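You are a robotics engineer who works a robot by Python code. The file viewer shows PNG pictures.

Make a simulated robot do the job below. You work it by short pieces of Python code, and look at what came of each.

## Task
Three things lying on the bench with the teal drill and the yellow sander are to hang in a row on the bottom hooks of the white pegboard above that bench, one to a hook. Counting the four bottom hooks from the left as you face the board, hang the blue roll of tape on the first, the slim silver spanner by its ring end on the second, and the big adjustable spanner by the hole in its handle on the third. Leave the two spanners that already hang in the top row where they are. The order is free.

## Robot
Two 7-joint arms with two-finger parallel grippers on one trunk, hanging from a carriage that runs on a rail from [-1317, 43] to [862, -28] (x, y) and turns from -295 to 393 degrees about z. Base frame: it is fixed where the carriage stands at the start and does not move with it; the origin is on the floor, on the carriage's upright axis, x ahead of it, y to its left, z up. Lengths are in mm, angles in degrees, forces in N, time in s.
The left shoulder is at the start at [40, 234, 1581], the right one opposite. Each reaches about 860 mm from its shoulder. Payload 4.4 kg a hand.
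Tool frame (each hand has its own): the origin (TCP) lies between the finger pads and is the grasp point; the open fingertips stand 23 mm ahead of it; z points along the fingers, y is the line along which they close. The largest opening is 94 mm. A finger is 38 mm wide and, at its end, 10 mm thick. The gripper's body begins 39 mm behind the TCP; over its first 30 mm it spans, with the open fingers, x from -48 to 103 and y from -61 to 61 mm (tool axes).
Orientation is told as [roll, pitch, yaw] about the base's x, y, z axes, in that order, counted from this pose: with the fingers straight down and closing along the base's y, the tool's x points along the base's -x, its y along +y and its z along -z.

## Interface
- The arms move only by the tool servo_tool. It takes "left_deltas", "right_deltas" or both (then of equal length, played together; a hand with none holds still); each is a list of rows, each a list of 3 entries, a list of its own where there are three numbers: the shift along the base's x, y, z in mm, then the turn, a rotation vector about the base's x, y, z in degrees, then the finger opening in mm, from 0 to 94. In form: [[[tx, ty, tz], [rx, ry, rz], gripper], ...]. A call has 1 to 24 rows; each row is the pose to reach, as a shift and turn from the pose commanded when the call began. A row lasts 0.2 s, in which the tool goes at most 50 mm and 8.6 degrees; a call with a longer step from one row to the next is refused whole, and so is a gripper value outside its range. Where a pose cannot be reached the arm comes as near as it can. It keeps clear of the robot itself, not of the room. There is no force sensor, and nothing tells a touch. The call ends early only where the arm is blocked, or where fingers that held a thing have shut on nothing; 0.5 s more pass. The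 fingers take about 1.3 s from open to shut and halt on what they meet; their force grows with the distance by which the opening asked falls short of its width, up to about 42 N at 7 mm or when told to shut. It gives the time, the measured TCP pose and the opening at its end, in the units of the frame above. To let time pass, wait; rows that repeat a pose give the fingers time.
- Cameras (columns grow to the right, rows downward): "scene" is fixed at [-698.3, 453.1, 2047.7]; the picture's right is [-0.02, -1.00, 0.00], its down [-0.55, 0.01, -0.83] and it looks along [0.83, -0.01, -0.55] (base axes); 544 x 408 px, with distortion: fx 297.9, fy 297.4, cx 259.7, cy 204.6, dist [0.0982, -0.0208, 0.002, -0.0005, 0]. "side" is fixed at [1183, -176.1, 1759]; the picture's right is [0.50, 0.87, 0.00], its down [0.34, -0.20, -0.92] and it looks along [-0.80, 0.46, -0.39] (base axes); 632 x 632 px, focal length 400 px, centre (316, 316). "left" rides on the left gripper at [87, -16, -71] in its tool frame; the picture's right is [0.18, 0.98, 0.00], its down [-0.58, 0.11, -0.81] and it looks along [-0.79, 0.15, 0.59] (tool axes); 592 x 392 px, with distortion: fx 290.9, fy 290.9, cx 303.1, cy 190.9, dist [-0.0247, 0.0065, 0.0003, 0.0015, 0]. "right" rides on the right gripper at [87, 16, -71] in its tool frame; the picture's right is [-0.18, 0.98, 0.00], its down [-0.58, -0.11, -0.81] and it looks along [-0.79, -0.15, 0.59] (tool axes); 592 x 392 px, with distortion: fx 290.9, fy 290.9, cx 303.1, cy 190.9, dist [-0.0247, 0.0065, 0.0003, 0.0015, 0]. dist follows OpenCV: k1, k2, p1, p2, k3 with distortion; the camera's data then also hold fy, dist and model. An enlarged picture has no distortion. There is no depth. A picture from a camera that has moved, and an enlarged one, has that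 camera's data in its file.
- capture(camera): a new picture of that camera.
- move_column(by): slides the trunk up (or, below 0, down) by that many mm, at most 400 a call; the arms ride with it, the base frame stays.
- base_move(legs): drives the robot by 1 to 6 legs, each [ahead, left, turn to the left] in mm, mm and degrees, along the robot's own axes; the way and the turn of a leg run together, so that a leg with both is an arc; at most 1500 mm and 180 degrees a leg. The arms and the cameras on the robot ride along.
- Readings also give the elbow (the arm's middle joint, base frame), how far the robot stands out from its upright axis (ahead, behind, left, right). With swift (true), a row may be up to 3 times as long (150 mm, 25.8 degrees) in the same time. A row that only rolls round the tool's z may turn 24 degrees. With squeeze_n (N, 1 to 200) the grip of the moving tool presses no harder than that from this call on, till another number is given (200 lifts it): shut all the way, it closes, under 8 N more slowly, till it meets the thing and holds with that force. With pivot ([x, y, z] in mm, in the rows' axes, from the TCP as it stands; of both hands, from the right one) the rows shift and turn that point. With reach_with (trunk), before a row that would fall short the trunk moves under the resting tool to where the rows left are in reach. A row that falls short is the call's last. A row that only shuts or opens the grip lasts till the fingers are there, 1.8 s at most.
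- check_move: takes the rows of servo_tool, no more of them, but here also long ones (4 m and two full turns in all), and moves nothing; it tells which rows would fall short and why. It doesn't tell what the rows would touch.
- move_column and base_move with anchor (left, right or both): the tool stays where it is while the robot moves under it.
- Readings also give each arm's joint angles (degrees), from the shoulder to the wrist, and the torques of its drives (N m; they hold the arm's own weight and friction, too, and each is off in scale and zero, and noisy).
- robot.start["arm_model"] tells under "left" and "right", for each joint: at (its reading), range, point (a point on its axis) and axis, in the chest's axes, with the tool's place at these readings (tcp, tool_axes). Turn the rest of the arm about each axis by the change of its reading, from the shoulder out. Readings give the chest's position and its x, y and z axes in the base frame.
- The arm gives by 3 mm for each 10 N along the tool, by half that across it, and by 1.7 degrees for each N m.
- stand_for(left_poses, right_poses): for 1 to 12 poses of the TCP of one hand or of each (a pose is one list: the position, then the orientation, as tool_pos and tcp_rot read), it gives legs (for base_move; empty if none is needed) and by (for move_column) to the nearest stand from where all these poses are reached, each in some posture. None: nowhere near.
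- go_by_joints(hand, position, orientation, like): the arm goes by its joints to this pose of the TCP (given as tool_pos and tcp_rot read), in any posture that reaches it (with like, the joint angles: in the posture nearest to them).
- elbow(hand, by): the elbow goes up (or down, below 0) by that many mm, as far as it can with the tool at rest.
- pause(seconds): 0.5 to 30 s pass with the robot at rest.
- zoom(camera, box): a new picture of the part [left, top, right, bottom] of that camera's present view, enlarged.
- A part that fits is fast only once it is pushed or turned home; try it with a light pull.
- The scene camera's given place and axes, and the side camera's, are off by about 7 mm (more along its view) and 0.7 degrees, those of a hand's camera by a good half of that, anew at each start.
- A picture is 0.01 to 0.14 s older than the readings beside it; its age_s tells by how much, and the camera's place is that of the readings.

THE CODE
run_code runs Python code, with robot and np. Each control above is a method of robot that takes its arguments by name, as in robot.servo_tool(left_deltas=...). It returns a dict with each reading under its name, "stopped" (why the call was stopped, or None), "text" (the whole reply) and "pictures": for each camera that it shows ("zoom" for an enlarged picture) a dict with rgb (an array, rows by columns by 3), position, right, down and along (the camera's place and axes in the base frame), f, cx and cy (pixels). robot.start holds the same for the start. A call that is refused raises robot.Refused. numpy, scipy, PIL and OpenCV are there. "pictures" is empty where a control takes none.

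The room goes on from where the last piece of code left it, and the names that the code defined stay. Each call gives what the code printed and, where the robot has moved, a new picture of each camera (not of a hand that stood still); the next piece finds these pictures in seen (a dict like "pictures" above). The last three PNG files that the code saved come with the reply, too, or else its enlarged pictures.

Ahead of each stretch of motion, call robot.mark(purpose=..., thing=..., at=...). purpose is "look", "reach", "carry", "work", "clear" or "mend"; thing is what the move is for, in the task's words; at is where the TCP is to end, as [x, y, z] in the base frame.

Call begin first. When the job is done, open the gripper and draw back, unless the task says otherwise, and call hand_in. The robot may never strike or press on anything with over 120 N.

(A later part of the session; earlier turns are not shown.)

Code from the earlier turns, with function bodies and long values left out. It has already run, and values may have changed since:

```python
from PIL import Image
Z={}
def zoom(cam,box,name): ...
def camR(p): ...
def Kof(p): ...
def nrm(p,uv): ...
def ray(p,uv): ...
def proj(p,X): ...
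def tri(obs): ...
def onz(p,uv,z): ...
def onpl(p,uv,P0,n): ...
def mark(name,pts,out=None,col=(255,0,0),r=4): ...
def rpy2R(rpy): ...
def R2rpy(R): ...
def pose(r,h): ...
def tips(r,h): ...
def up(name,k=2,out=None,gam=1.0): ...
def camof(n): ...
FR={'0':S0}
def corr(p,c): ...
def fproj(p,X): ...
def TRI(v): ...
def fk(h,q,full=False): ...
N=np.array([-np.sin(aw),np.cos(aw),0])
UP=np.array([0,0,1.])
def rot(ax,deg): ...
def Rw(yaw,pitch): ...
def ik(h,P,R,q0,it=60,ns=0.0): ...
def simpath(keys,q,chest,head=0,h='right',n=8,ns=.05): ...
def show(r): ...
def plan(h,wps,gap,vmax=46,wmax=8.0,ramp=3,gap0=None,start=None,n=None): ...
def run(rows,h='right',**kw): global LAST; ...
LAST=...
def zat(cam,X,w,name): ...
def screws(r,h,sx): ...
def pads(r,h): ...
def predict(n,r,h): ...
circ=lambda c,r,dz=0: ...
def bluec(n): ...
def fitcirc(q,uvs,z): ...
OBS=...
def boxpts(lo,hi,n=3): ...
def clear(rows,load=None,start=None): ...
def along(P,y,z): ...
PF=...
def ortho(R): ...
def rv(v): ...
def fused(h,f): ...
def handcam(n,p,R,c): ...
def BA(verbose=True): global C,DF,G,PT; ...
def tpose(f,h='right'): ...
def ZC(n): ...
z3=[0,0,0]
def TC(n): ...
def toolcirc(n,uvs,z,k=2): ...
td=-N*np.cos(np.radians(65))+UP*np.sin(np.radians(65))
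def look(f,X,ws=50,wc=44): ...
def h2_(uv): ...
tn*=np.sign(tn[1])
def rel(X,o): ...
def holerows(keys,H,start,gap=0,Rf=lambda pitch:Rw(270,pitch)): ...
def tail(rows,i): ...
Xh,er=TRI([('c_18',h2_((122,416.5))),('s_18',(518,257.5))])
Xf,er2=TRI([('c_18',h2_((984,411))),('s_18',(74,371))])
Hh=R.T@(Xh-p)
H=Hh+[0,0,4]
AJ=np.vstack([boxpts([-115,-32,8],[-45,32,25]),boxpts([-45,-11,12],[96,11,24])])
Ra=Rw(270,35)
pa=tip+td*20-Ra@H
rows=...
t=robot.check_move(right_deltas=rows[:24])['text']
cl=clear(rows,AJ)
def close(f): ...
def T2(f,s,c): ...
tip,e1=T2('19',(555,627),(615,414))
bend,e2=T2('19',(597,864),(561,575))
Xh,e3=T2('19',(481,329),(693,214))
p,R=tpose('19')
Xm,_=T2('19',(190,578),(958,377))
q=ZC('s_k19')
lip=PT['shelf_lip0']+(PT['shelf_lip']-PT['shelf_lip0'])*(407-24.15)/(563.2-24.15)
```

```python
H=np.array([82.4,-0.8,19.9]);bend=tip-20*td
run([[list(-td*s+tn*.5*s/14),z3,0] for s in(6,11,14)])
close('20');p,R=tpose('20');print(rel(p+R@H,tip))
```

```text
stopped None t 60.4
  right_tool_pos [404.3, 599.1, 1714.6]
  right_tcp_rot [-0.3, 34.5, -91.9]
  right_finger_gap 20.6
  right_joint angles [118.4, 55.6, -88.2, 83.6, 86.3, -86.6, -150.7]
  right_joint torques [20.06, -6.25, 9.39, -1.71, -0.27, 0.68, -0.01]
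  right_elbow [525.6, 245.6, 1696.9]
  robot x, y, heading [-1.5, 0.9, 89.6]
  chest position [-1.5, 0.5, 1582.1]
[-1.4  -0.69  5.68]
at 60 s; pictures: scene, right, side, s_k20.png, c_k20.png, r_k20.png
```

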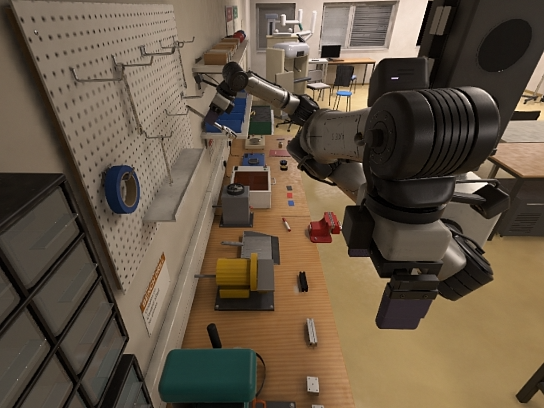

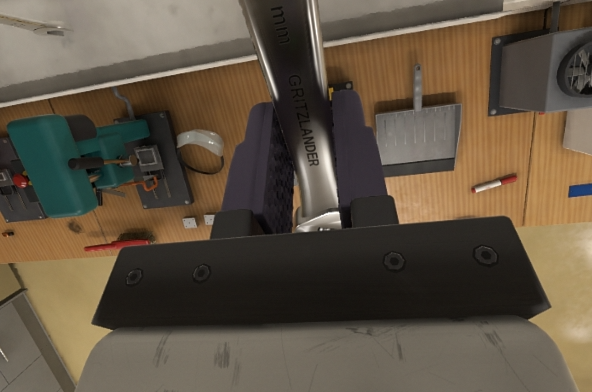

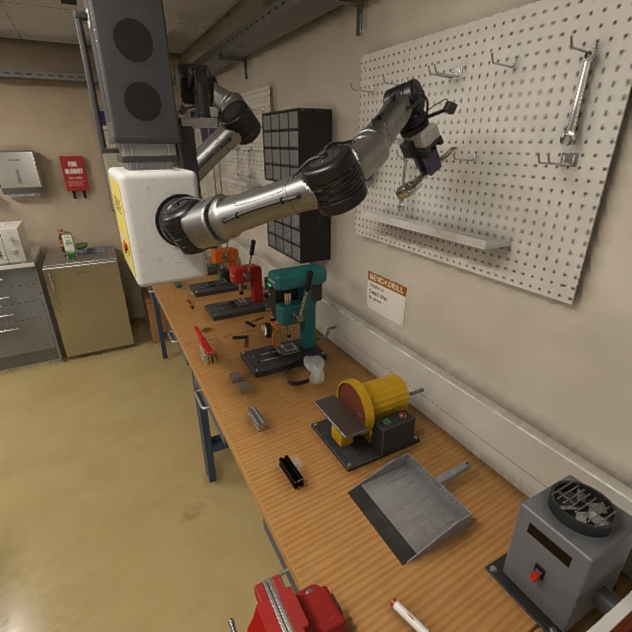

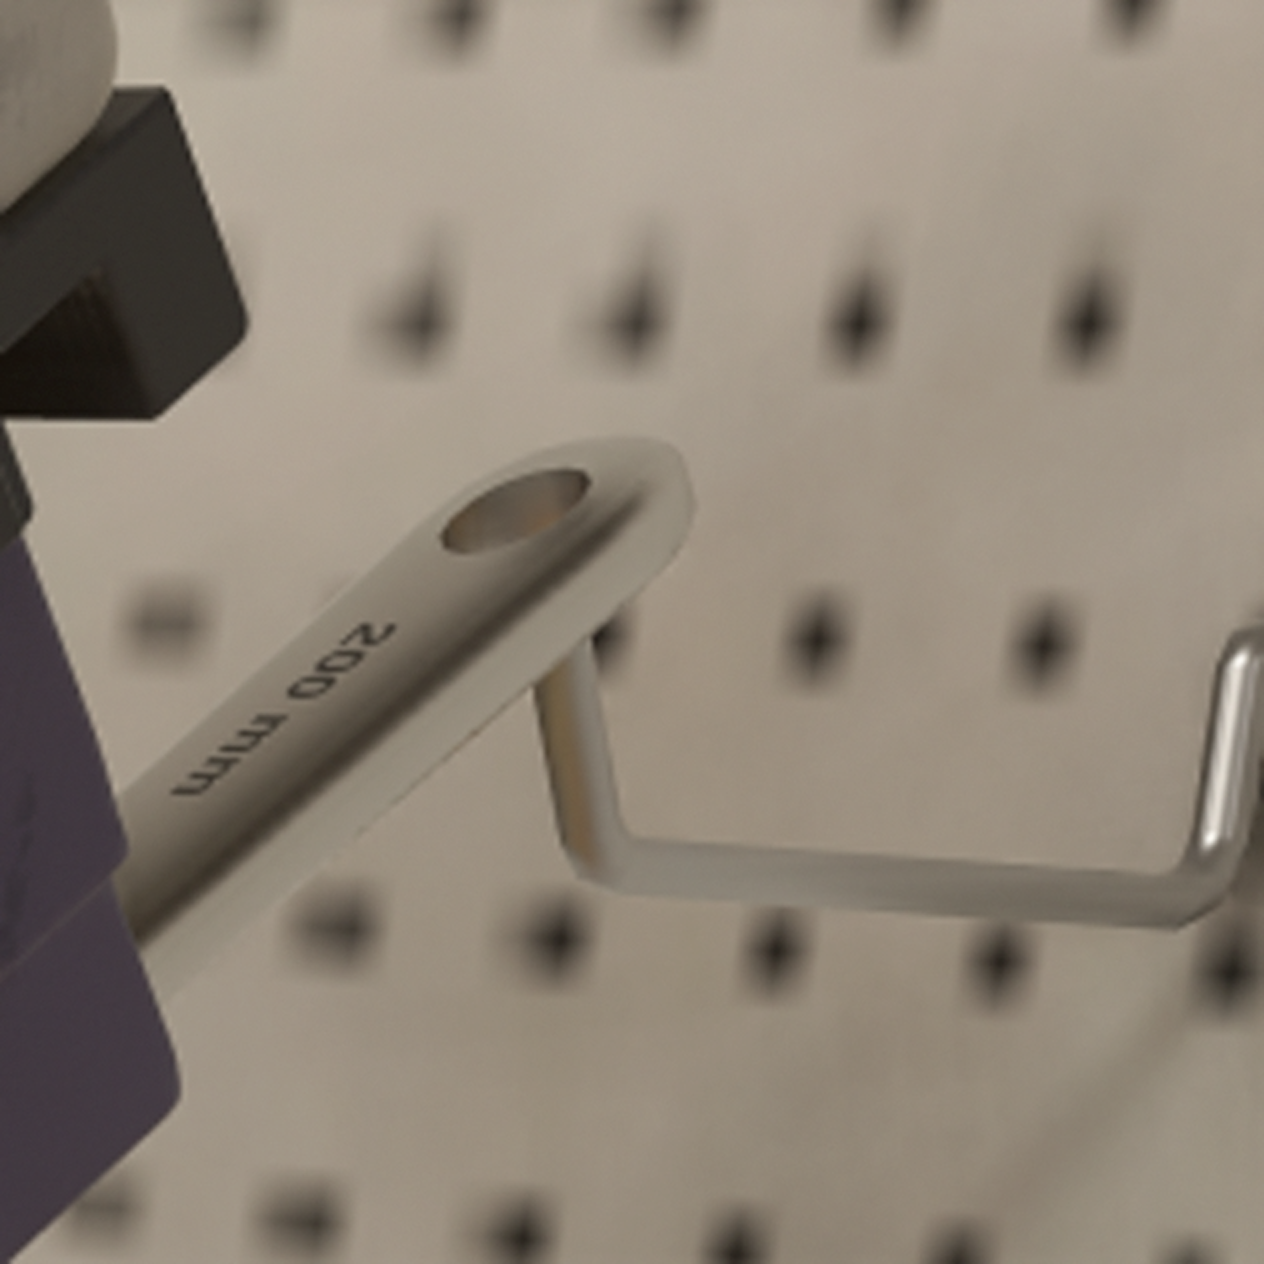

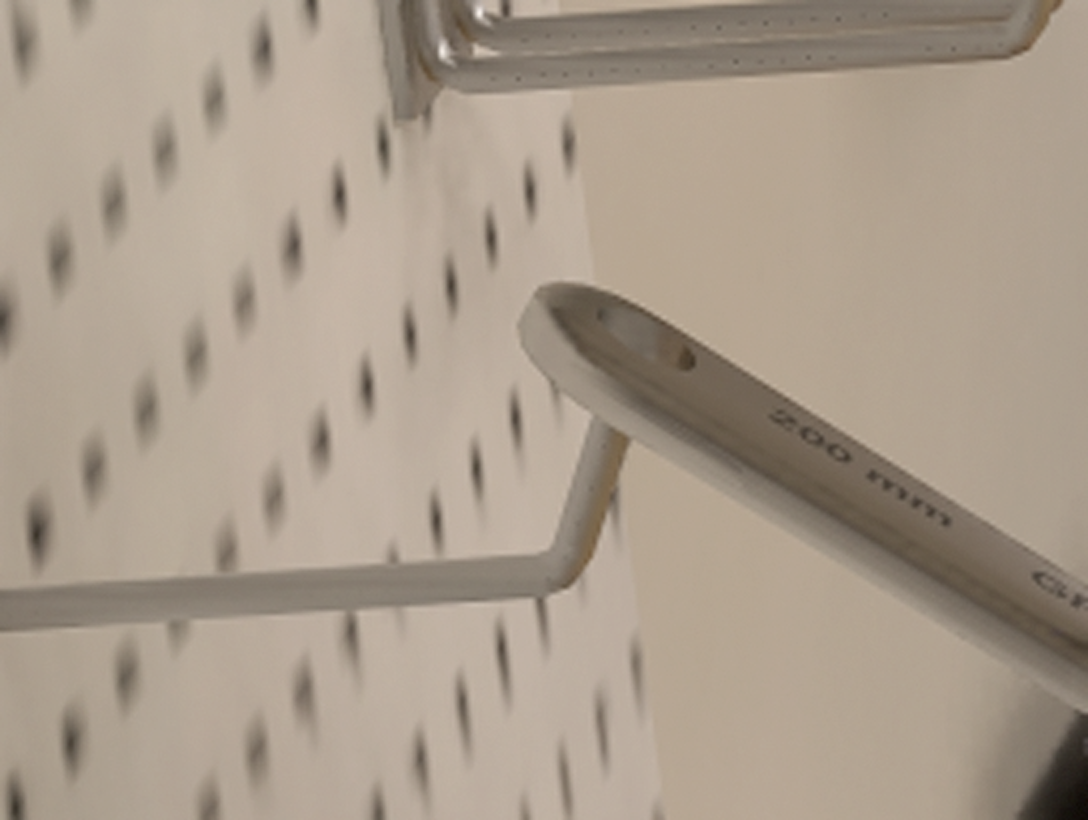

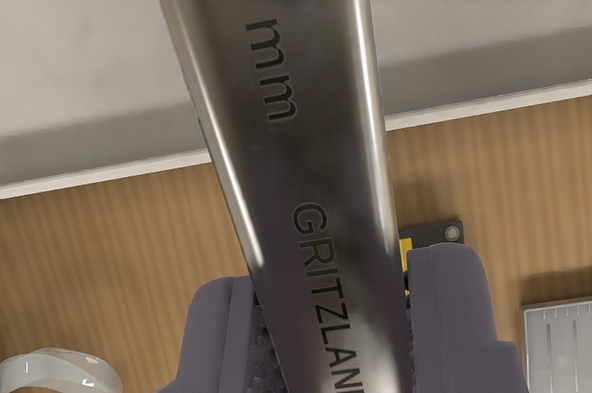

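```python
Xh,e3=T2('20',(515.5,511),(646,337));Xm=Xh+R[:,2]*4;off=rel(Xm,tip);print(off,e3)
if np.abs(off[:2]).max()<2:
    Rc=Rw(270,34.6);st=(Xm-Rc@H,Rc)
    keys=[(tip+td*s,pt) for s,pt in[(3.5,34.6),(0,34.6),(-4,36),(-8,39),(-11.5,42),(-14,45)]]
    run(holerows(keys,H,st))
    close('21');p,R=tpose('21');print(rel(p+R@H,tip))
```

```text
[-0.98 -0.08  6.  ] [0.2, 0.2]
stopped None t 62.0
  right_tool_pos [406.4, 614.0, 1683.0]
  right_tcp_rot [0.3, 45.1, -91.6]
  right_finger_gap 20.6
  right_joint angles [113.6, 59.8, -88.1, 91.1, 77.5, -74.2, -146.0]
  right_joint torques [19.11, -5.2, 10.58, -1.25, -0.47, 0.75, -0.04]
  right_elbow [543.6, 236.0, 1668.5]
  robot x, y, heading [-1.5, 0.9, 89.6]
  chest position [-1.5, 0.5, 1582.1]
[ -1.95   0.32 -13.59]
at 62 s; pictures: scene, right, side, s_k21.png, c_k21.png, r_k21.png
```

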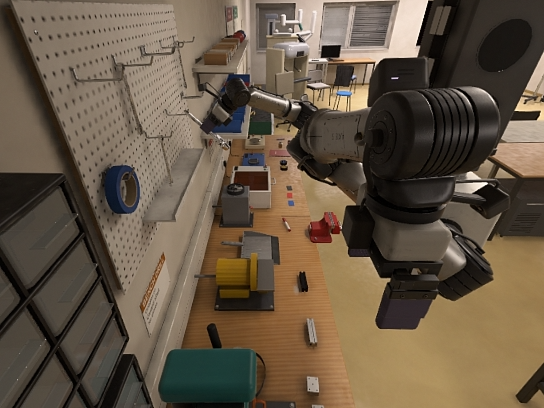

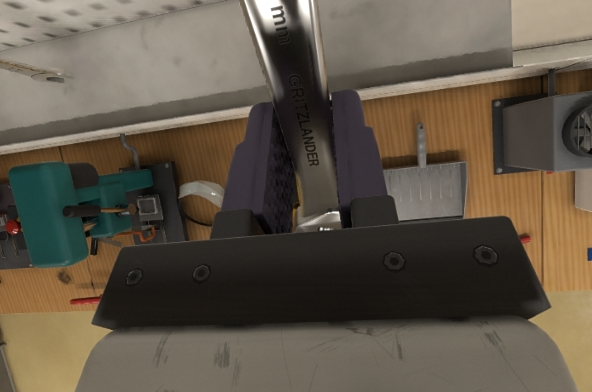

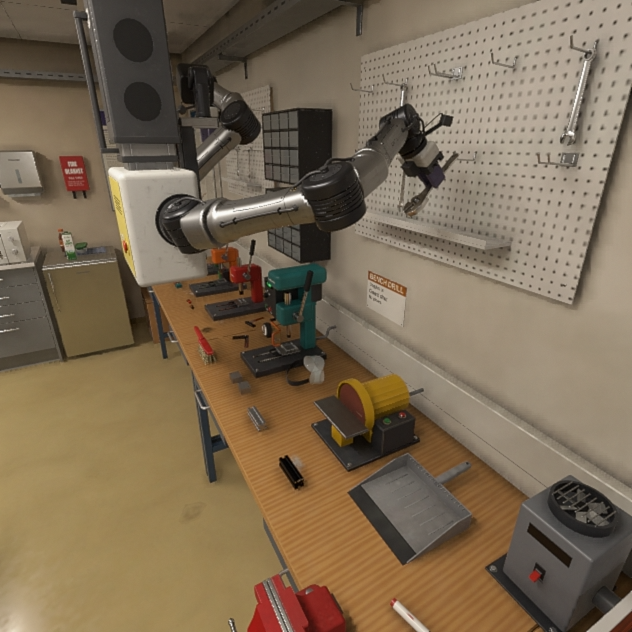

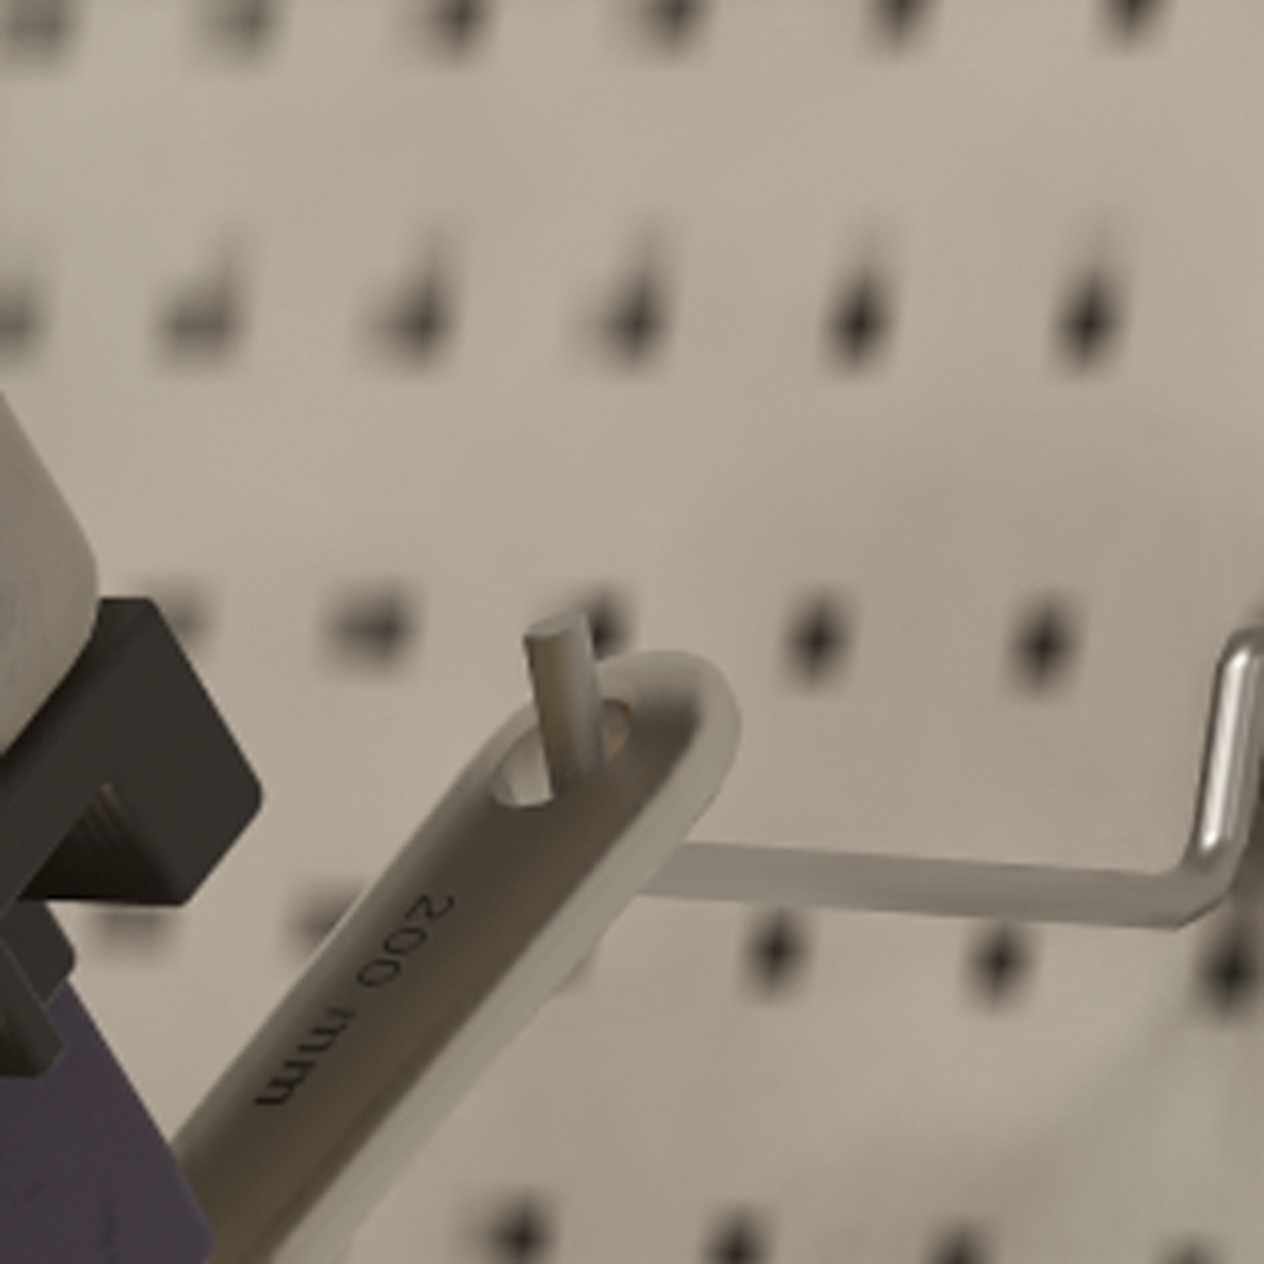

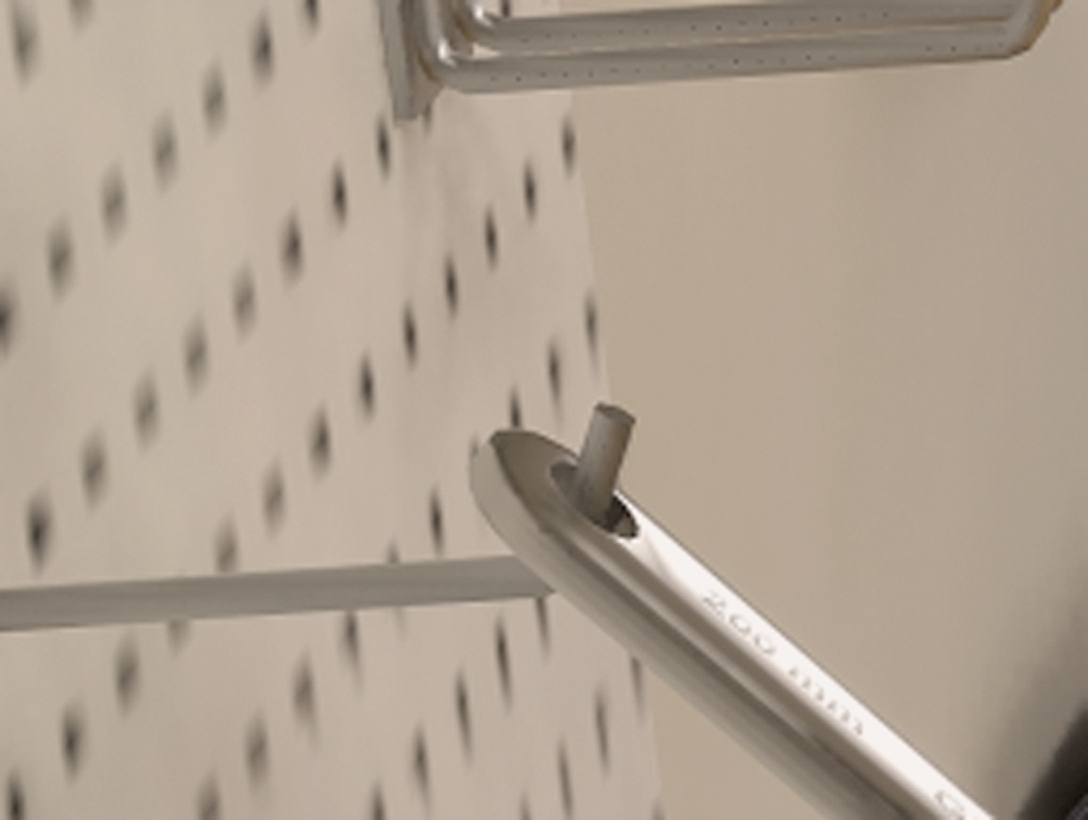

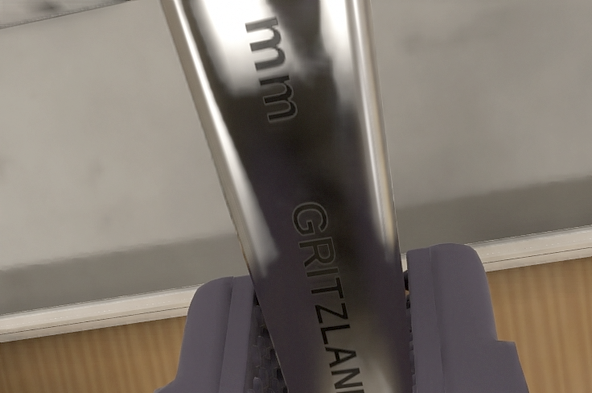

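```python
Xh,e3=T2('21',(562.5,753),(594.5,500));Xm=Xh+R[:,2]*4;off=rel(Xm,tip);print(off,e3)
sd=N*np.cos(np.radians(3.1))-UP*np.sin(np.radians(3.1))
Rc=Rw(270,45);st=(Xm-Rc@H,Rc)
keys=[(tip-td*16.5+tn*.2,49.5),(tip-td*18.3+tn*.5,53.5),(bend+N*.6+UP*.9,57.5),(bend+sd*2.5+UP*.5,62),(bend+sd*5+UP*.1,66.5),(bend+sd*8,71),(bend+sd*10.5-UP*.5,74),(bend+sd*12-UP*1.2,76)]
rows=holerows(keys,H,st);print(robot.check_move(right_deltas=rows)['text'])
run(rows)
close('22');p,R=tpose('22');print(p+R@H-(bend+sd*12),'lip in tool',R.T@(lip-p))
zat('scene',[407,660,1625],90,'c_22');up('c_22',2,gam=.75)
```

```text
[ -0.81   0.47 -13.74] [0.1, 0.1]
every row is in reach
stopped None t 63.9
  right_tool_pos [408.1, 663.4, 1644.5]
  right_tcp_rot [0.4, 76.2, -91.6]
  right_finger_gap 20.6
  right_joint angles [101.7, 64.0, -89.2, 98.2, 39.9, -43.6, -122.1]
  right_joint torques [19.0, -2.83, 10.75, -1.03, -0.54, 0.54, -0.04]
  right_elbow [556.9, 224.6, 1623.1]
  robot x, y, heading [-1.5, 0.9, 89.6]
  chest position [-1.5, 0.5, 1581.5]
[-0.88  0.82 -1.6 ] lip in tool [-98.85  -1.09  28.15]
at 64 s; pictures: scene, right, side, c_k22.png, r_k22.png, c_22.png
```

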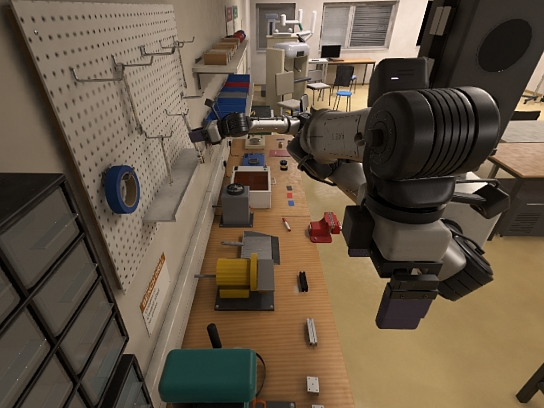

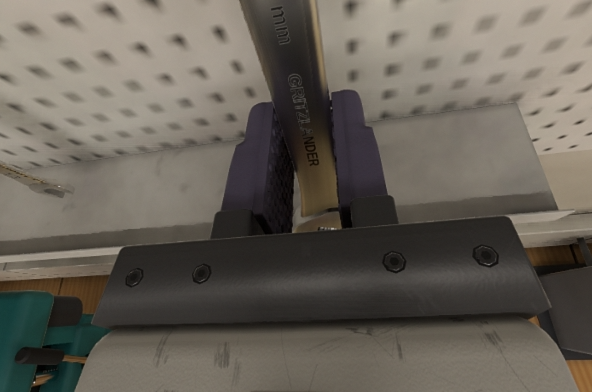

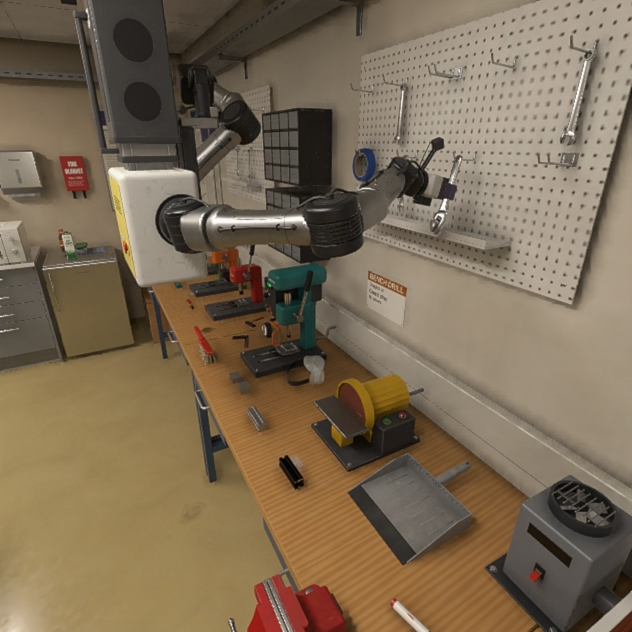

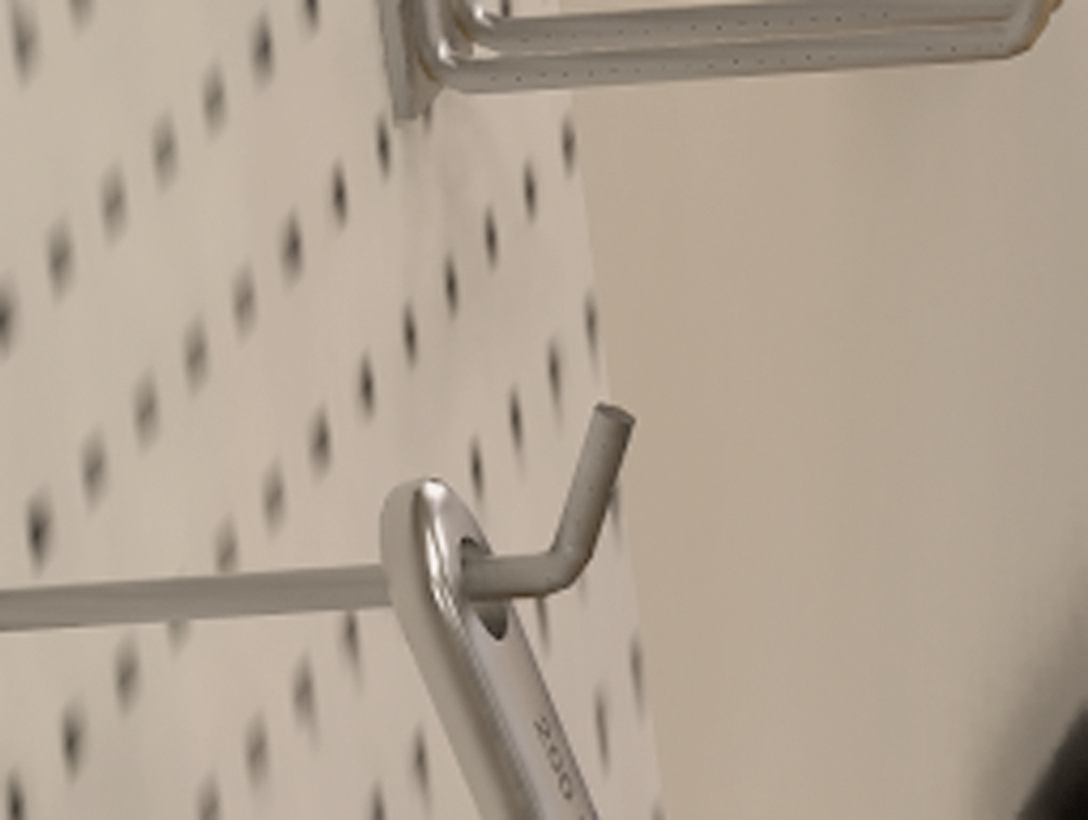

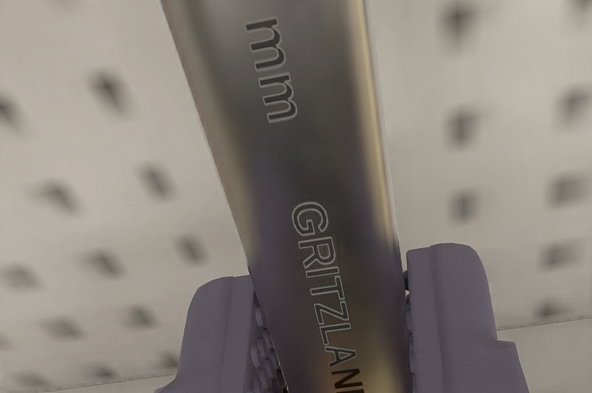

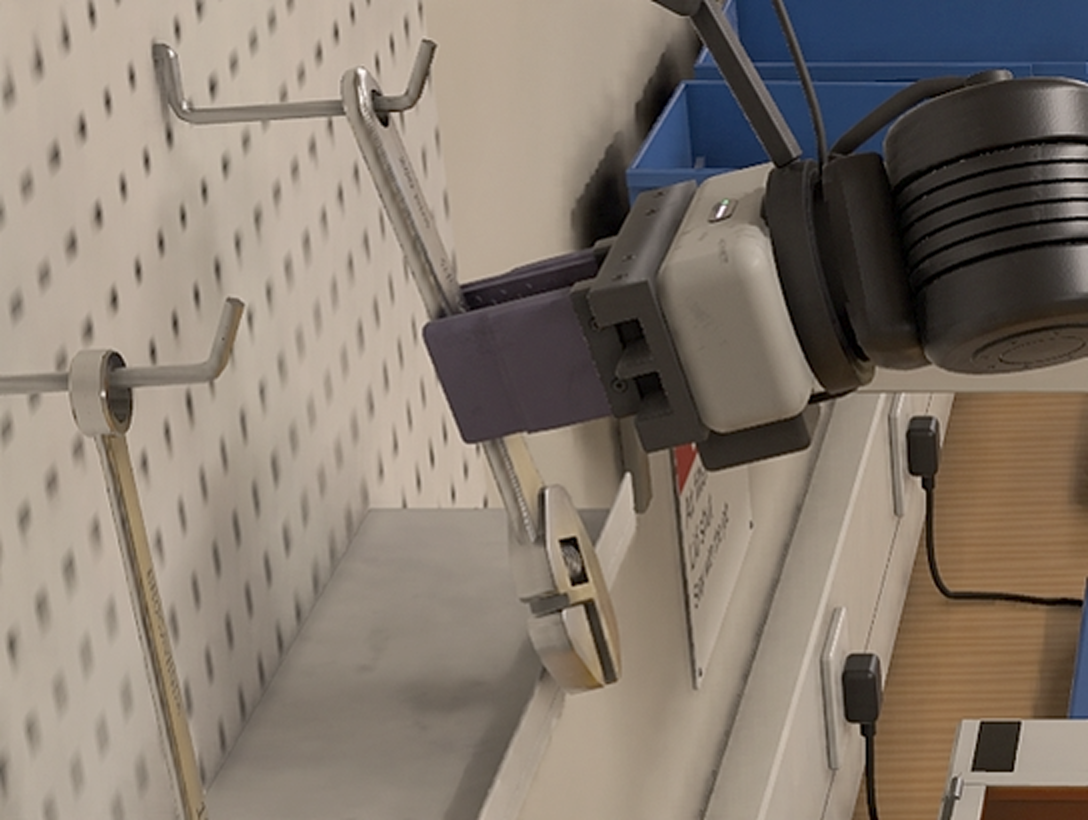

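```python
Rc=Rw(270,76);X=bend+sd*12
run(holerows([(X+[.5,0,-.8],76.8)],H,(X-Rc@H,Rc)))
robot.mark(purpose='clear',thing='big adjustable spanner',at=[404,530,1665])
run([[z3,z3,46]])
close('23')
zat('side',[407,680,1625],110,'s_23');zat('scene',[407,660,1625],90,'c_23');up('c_23',2,gam=.75);up('c_k23',1,gam=.75)
```

```text
stopped None t 64.4
  right_tool_pos [407.1, 664.6, 1644.6]
  right_tcp_rot [0.7, 77.2, -91.2]
  right_finger_gap 20.6
  right_joint angles [101.0, 64.0, -88.9, 98.1, 38.1, -42.6, -121.0]
  right_joint torques [18.25, -2.48, 9.44, -0.86, -0.26, 0.29, -0.06]
  right_elbow [558.2, 227.0, 1618.9]
  robot x, y, heading [-1.5, 0.9, 89.6]
  chest position [-1.4, 0.5, 1581.4]
stopped None t 65.3
  right_tool_pos [409.0, 666.0, 1643.3]
  right_tcp_rot [0.7, 77.1, -91.2]
  right_finger_gap 45.6
  right_joint angles [100.9, 64.1, -88.9, 98.2, 38.0, -42.6, -120.9]
  right_joint torques [17.78, -2.7, 9.8, -0.66, -0.5, 0.5, -0.03]
  right_elbow [558.2, 227.0, 1618.9]
  robot x, y, heading [-1.5, 0.9, 89.6]
  chest position [-1.4, 0.6, 1581.4]
at 65 s; pictures: scene, right, side, s_23.png, c_23.png, c_k23.png
```

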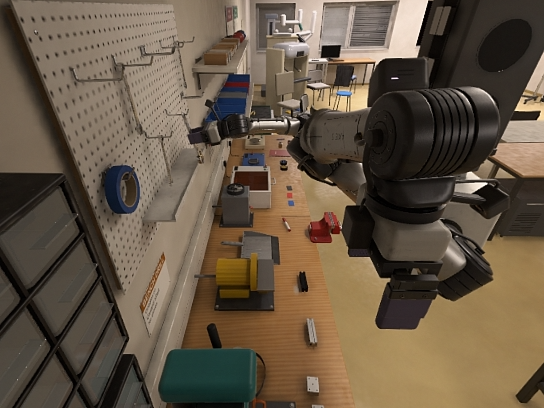

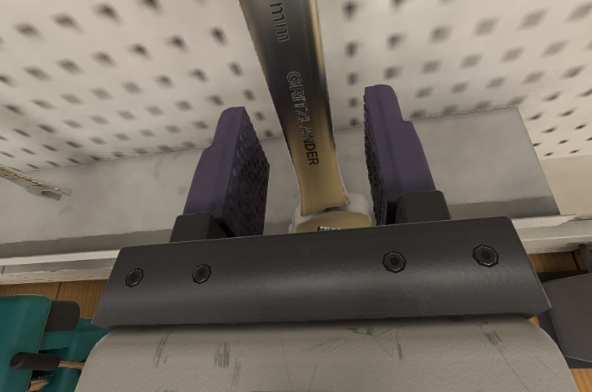

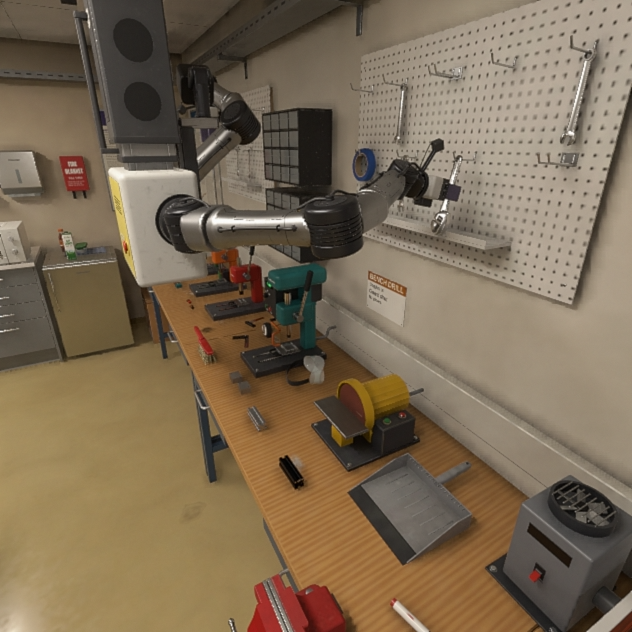

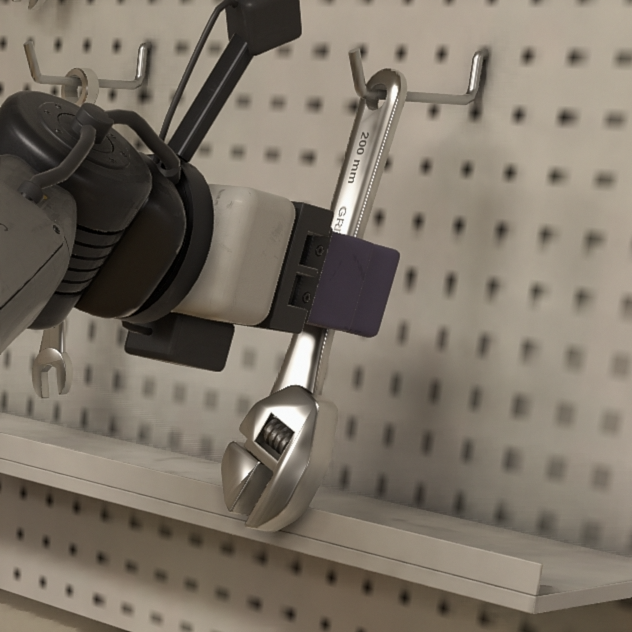

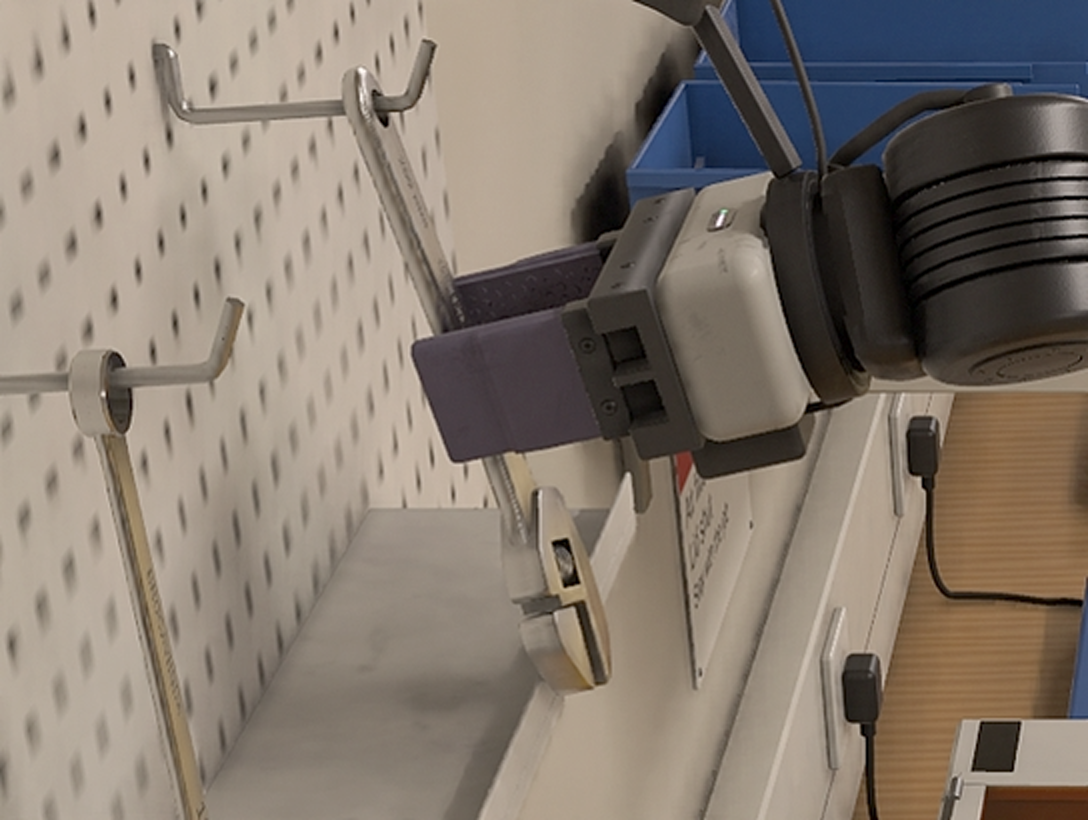

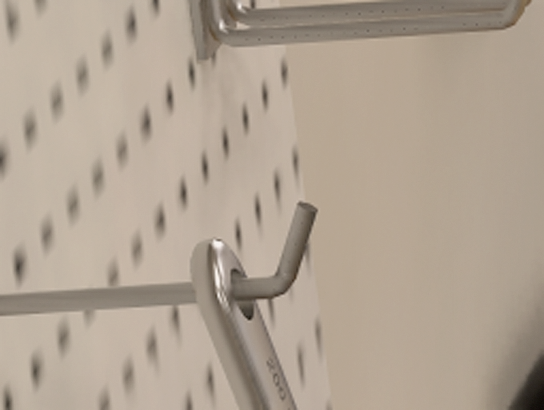

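```python
p,R=pose(LAST,'right')
rows=plan('right',[(p-R[:,2]*135,R)],94,vmax=40,ramp=2)
t=robot.check_move(right_deltas=rows)['text'];print(t)
if t=='every row is in reach': run(rows)
zoom('side',[340,0,632,292],'s_end');up('s_end',2);zoom('scene',[40,10,260,230],'c_end');up('c_end',2,gam=.8)
zoom('scene',[140,228,380,408],'c_bench3');zoom('side',[190,230,480,520],'s_drill3')
Image.fromarray(np.hstack([Z['s_drill']['rgb'],Z['s_drill3']['rgb']])).save('cmp.png');up('s_end',2);up('c_end',2,gam=.8)
```

```text
every row is in reach
stopped None t 66.8
  right_tool_pos [408.1, 530.5, 1672.2]
  right_tcp_rot [0.7, 77.2, -91.1]
  right_finger_gap 93.4
  right_joint angles [105.3, 79.7, -84.0, 122.2, 43.4, -54.1, -121.2]
  right_joint torques [11.16, -3.92, 8.54, -1.6, -0.55, 0.57, -0.02]
  right_elbow [595.5, 131.2, 1611.2]
  robot x, y, heading [-1.5, 0.9, 89.6]
  chest position [-1.4, 0.6, 1581.4]
at 67 s; pictures: scene, right, side, cmp.png, s_end.png, c_end.png
```

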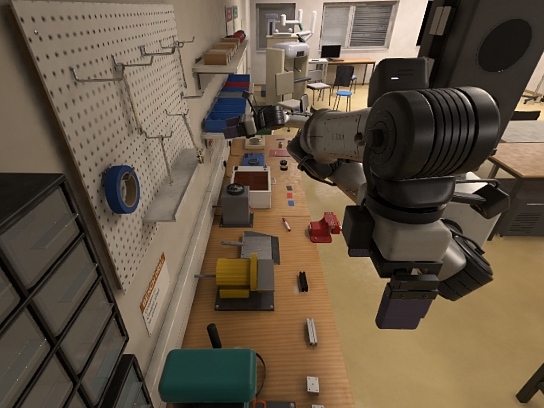

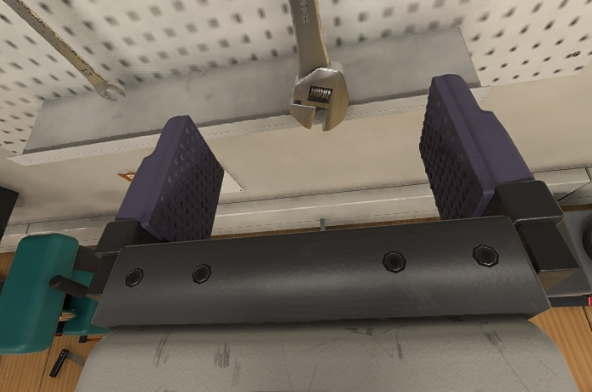

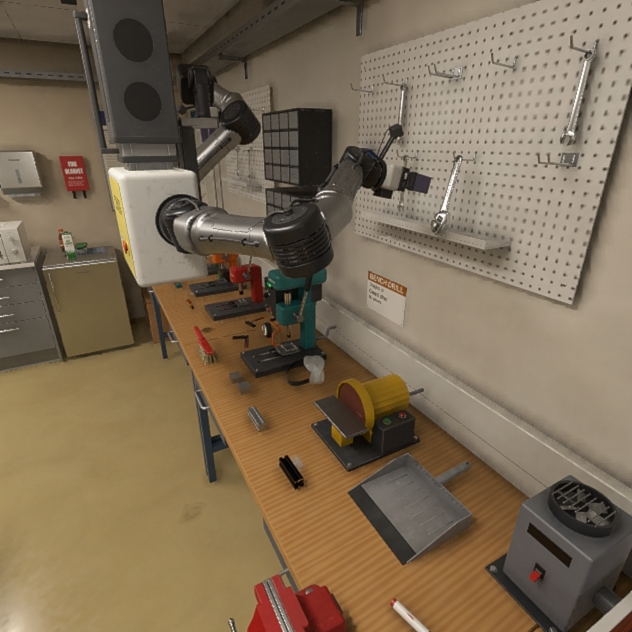

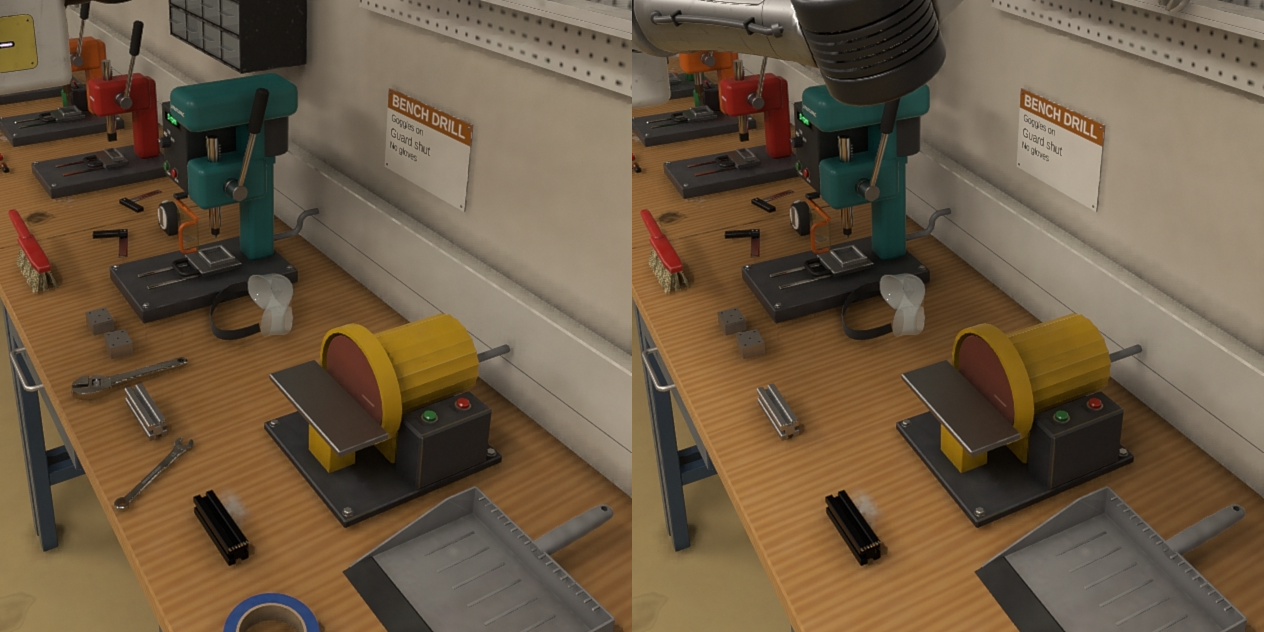

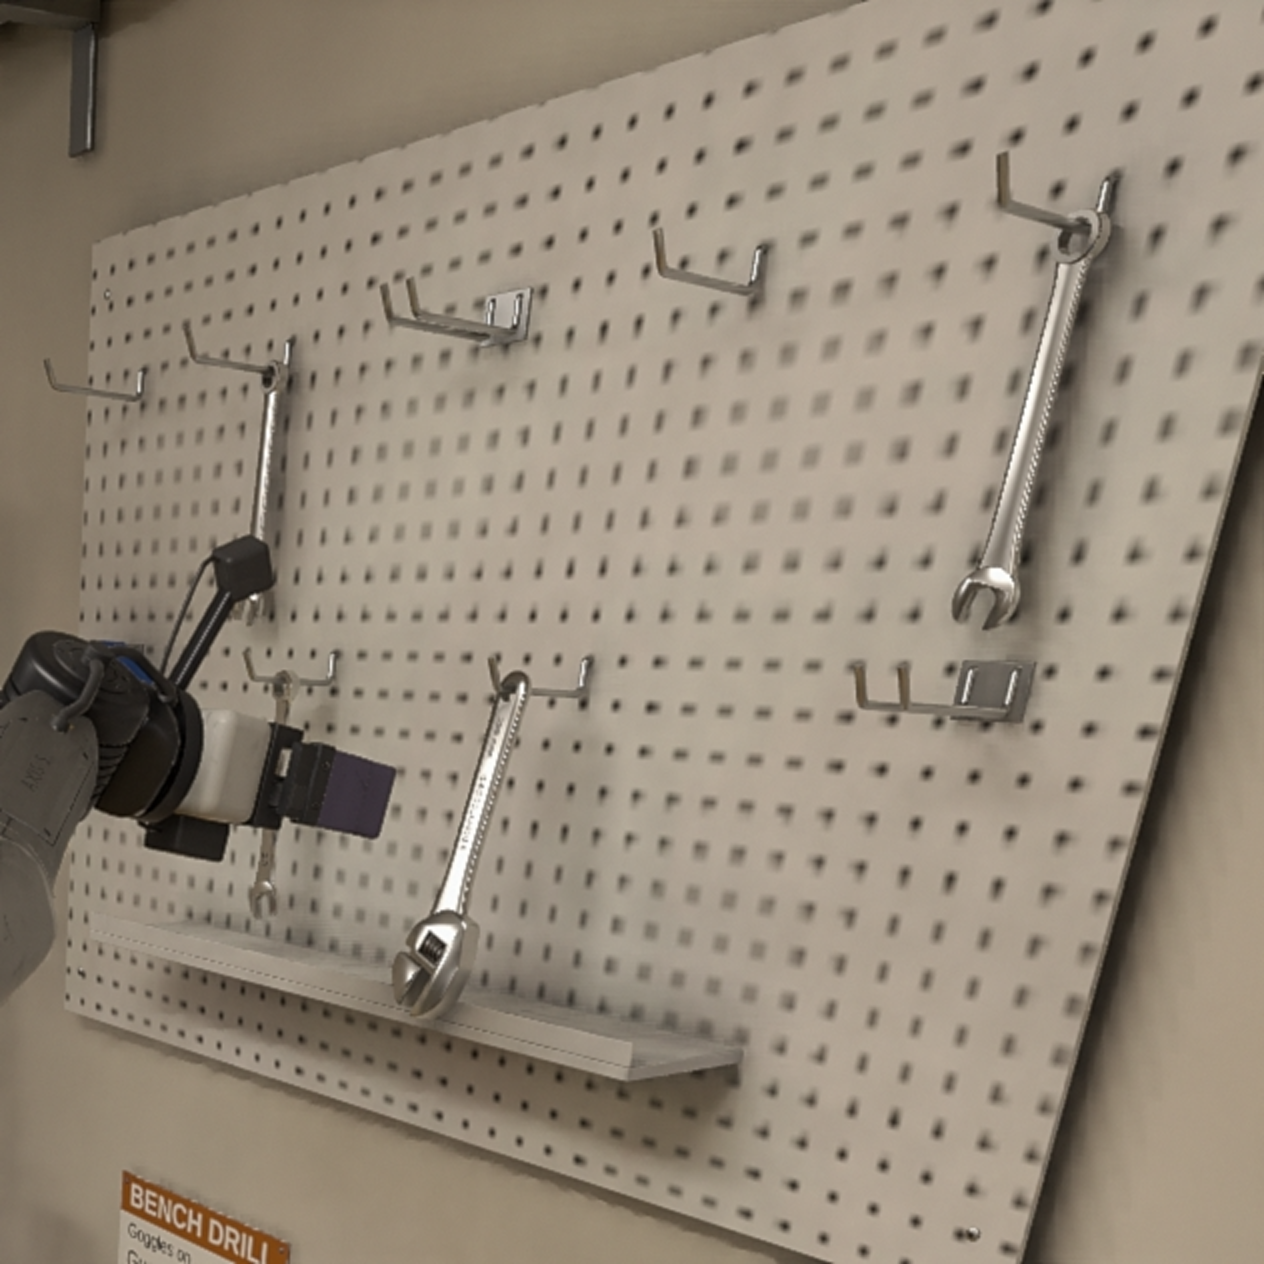

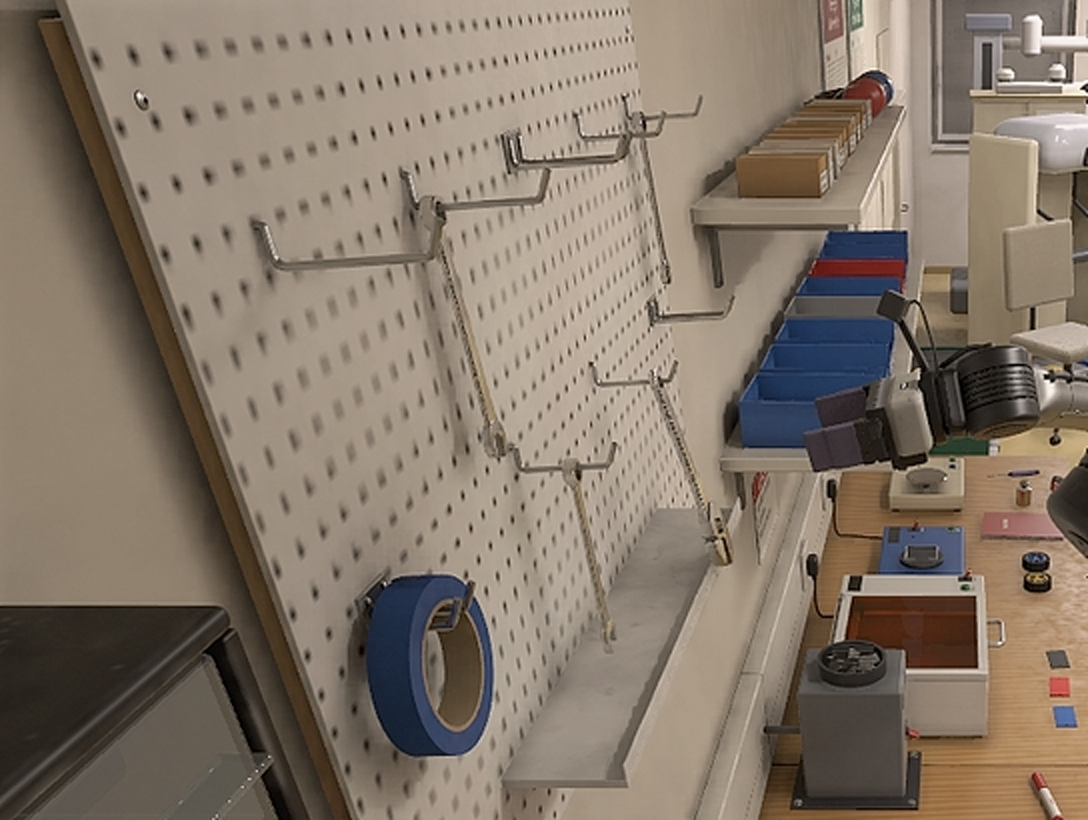

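```python
close('24')
Image.fromarray(np.hstack([Z['c_k23']['rgb'],Z['c_k24']['rgb']])).save('cmp1.png')
Image.fromarray(np.hstack([Z['s_k23']['rgb'],Z['s_k24']['rgb']])).save('cmp2.png')
zat('side',[407,680,1625],110,'s_24');
```

```text
at 67 s; pictures: cmp1.png, cmp2.png, s_24.png
```

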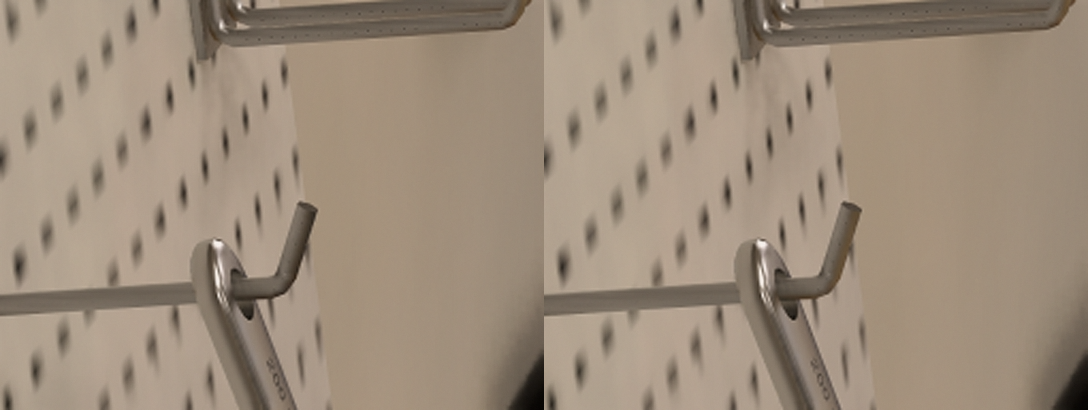

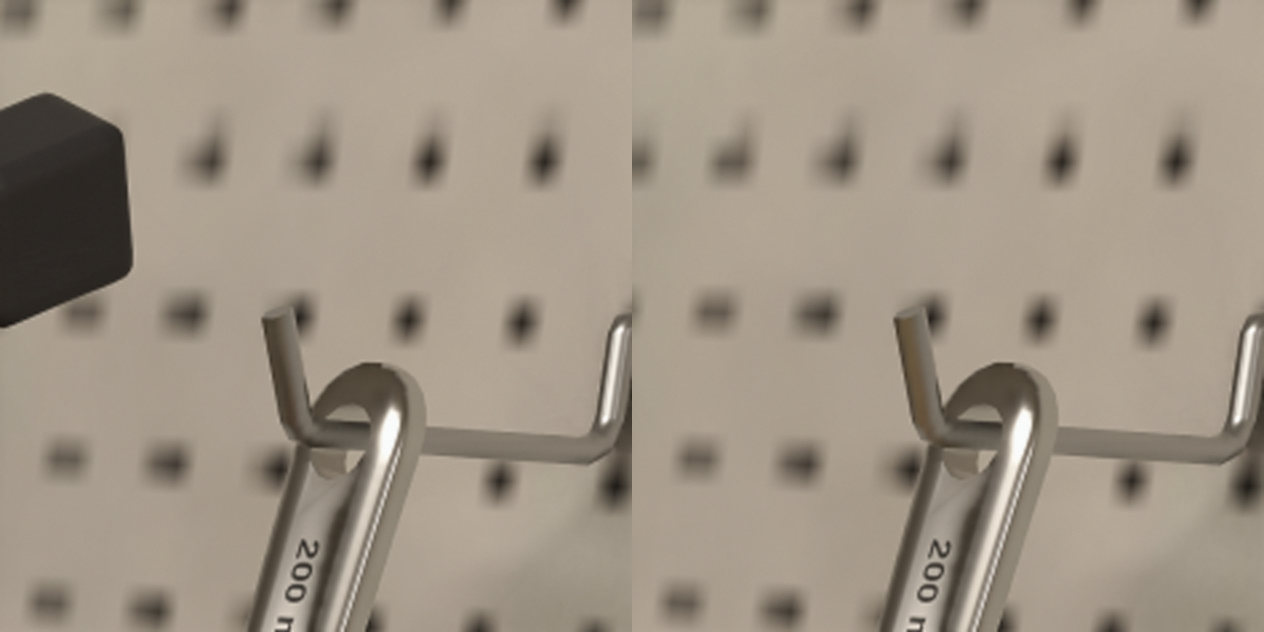

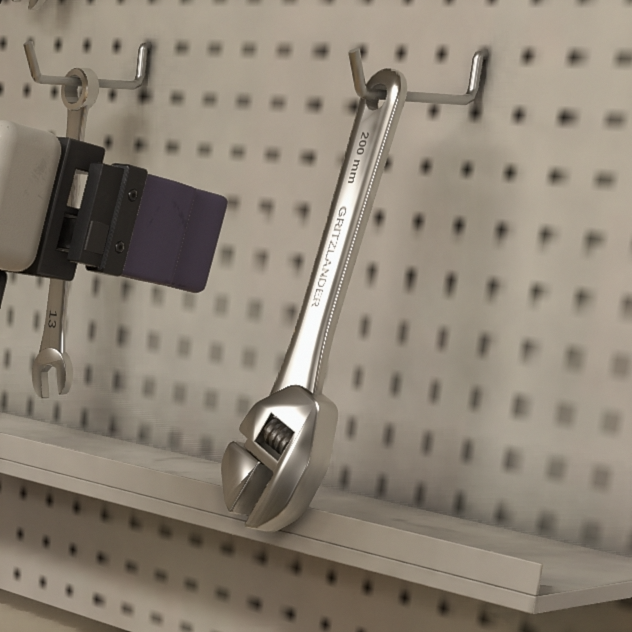

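Request:
hand_in()

```text
Handed in.
```

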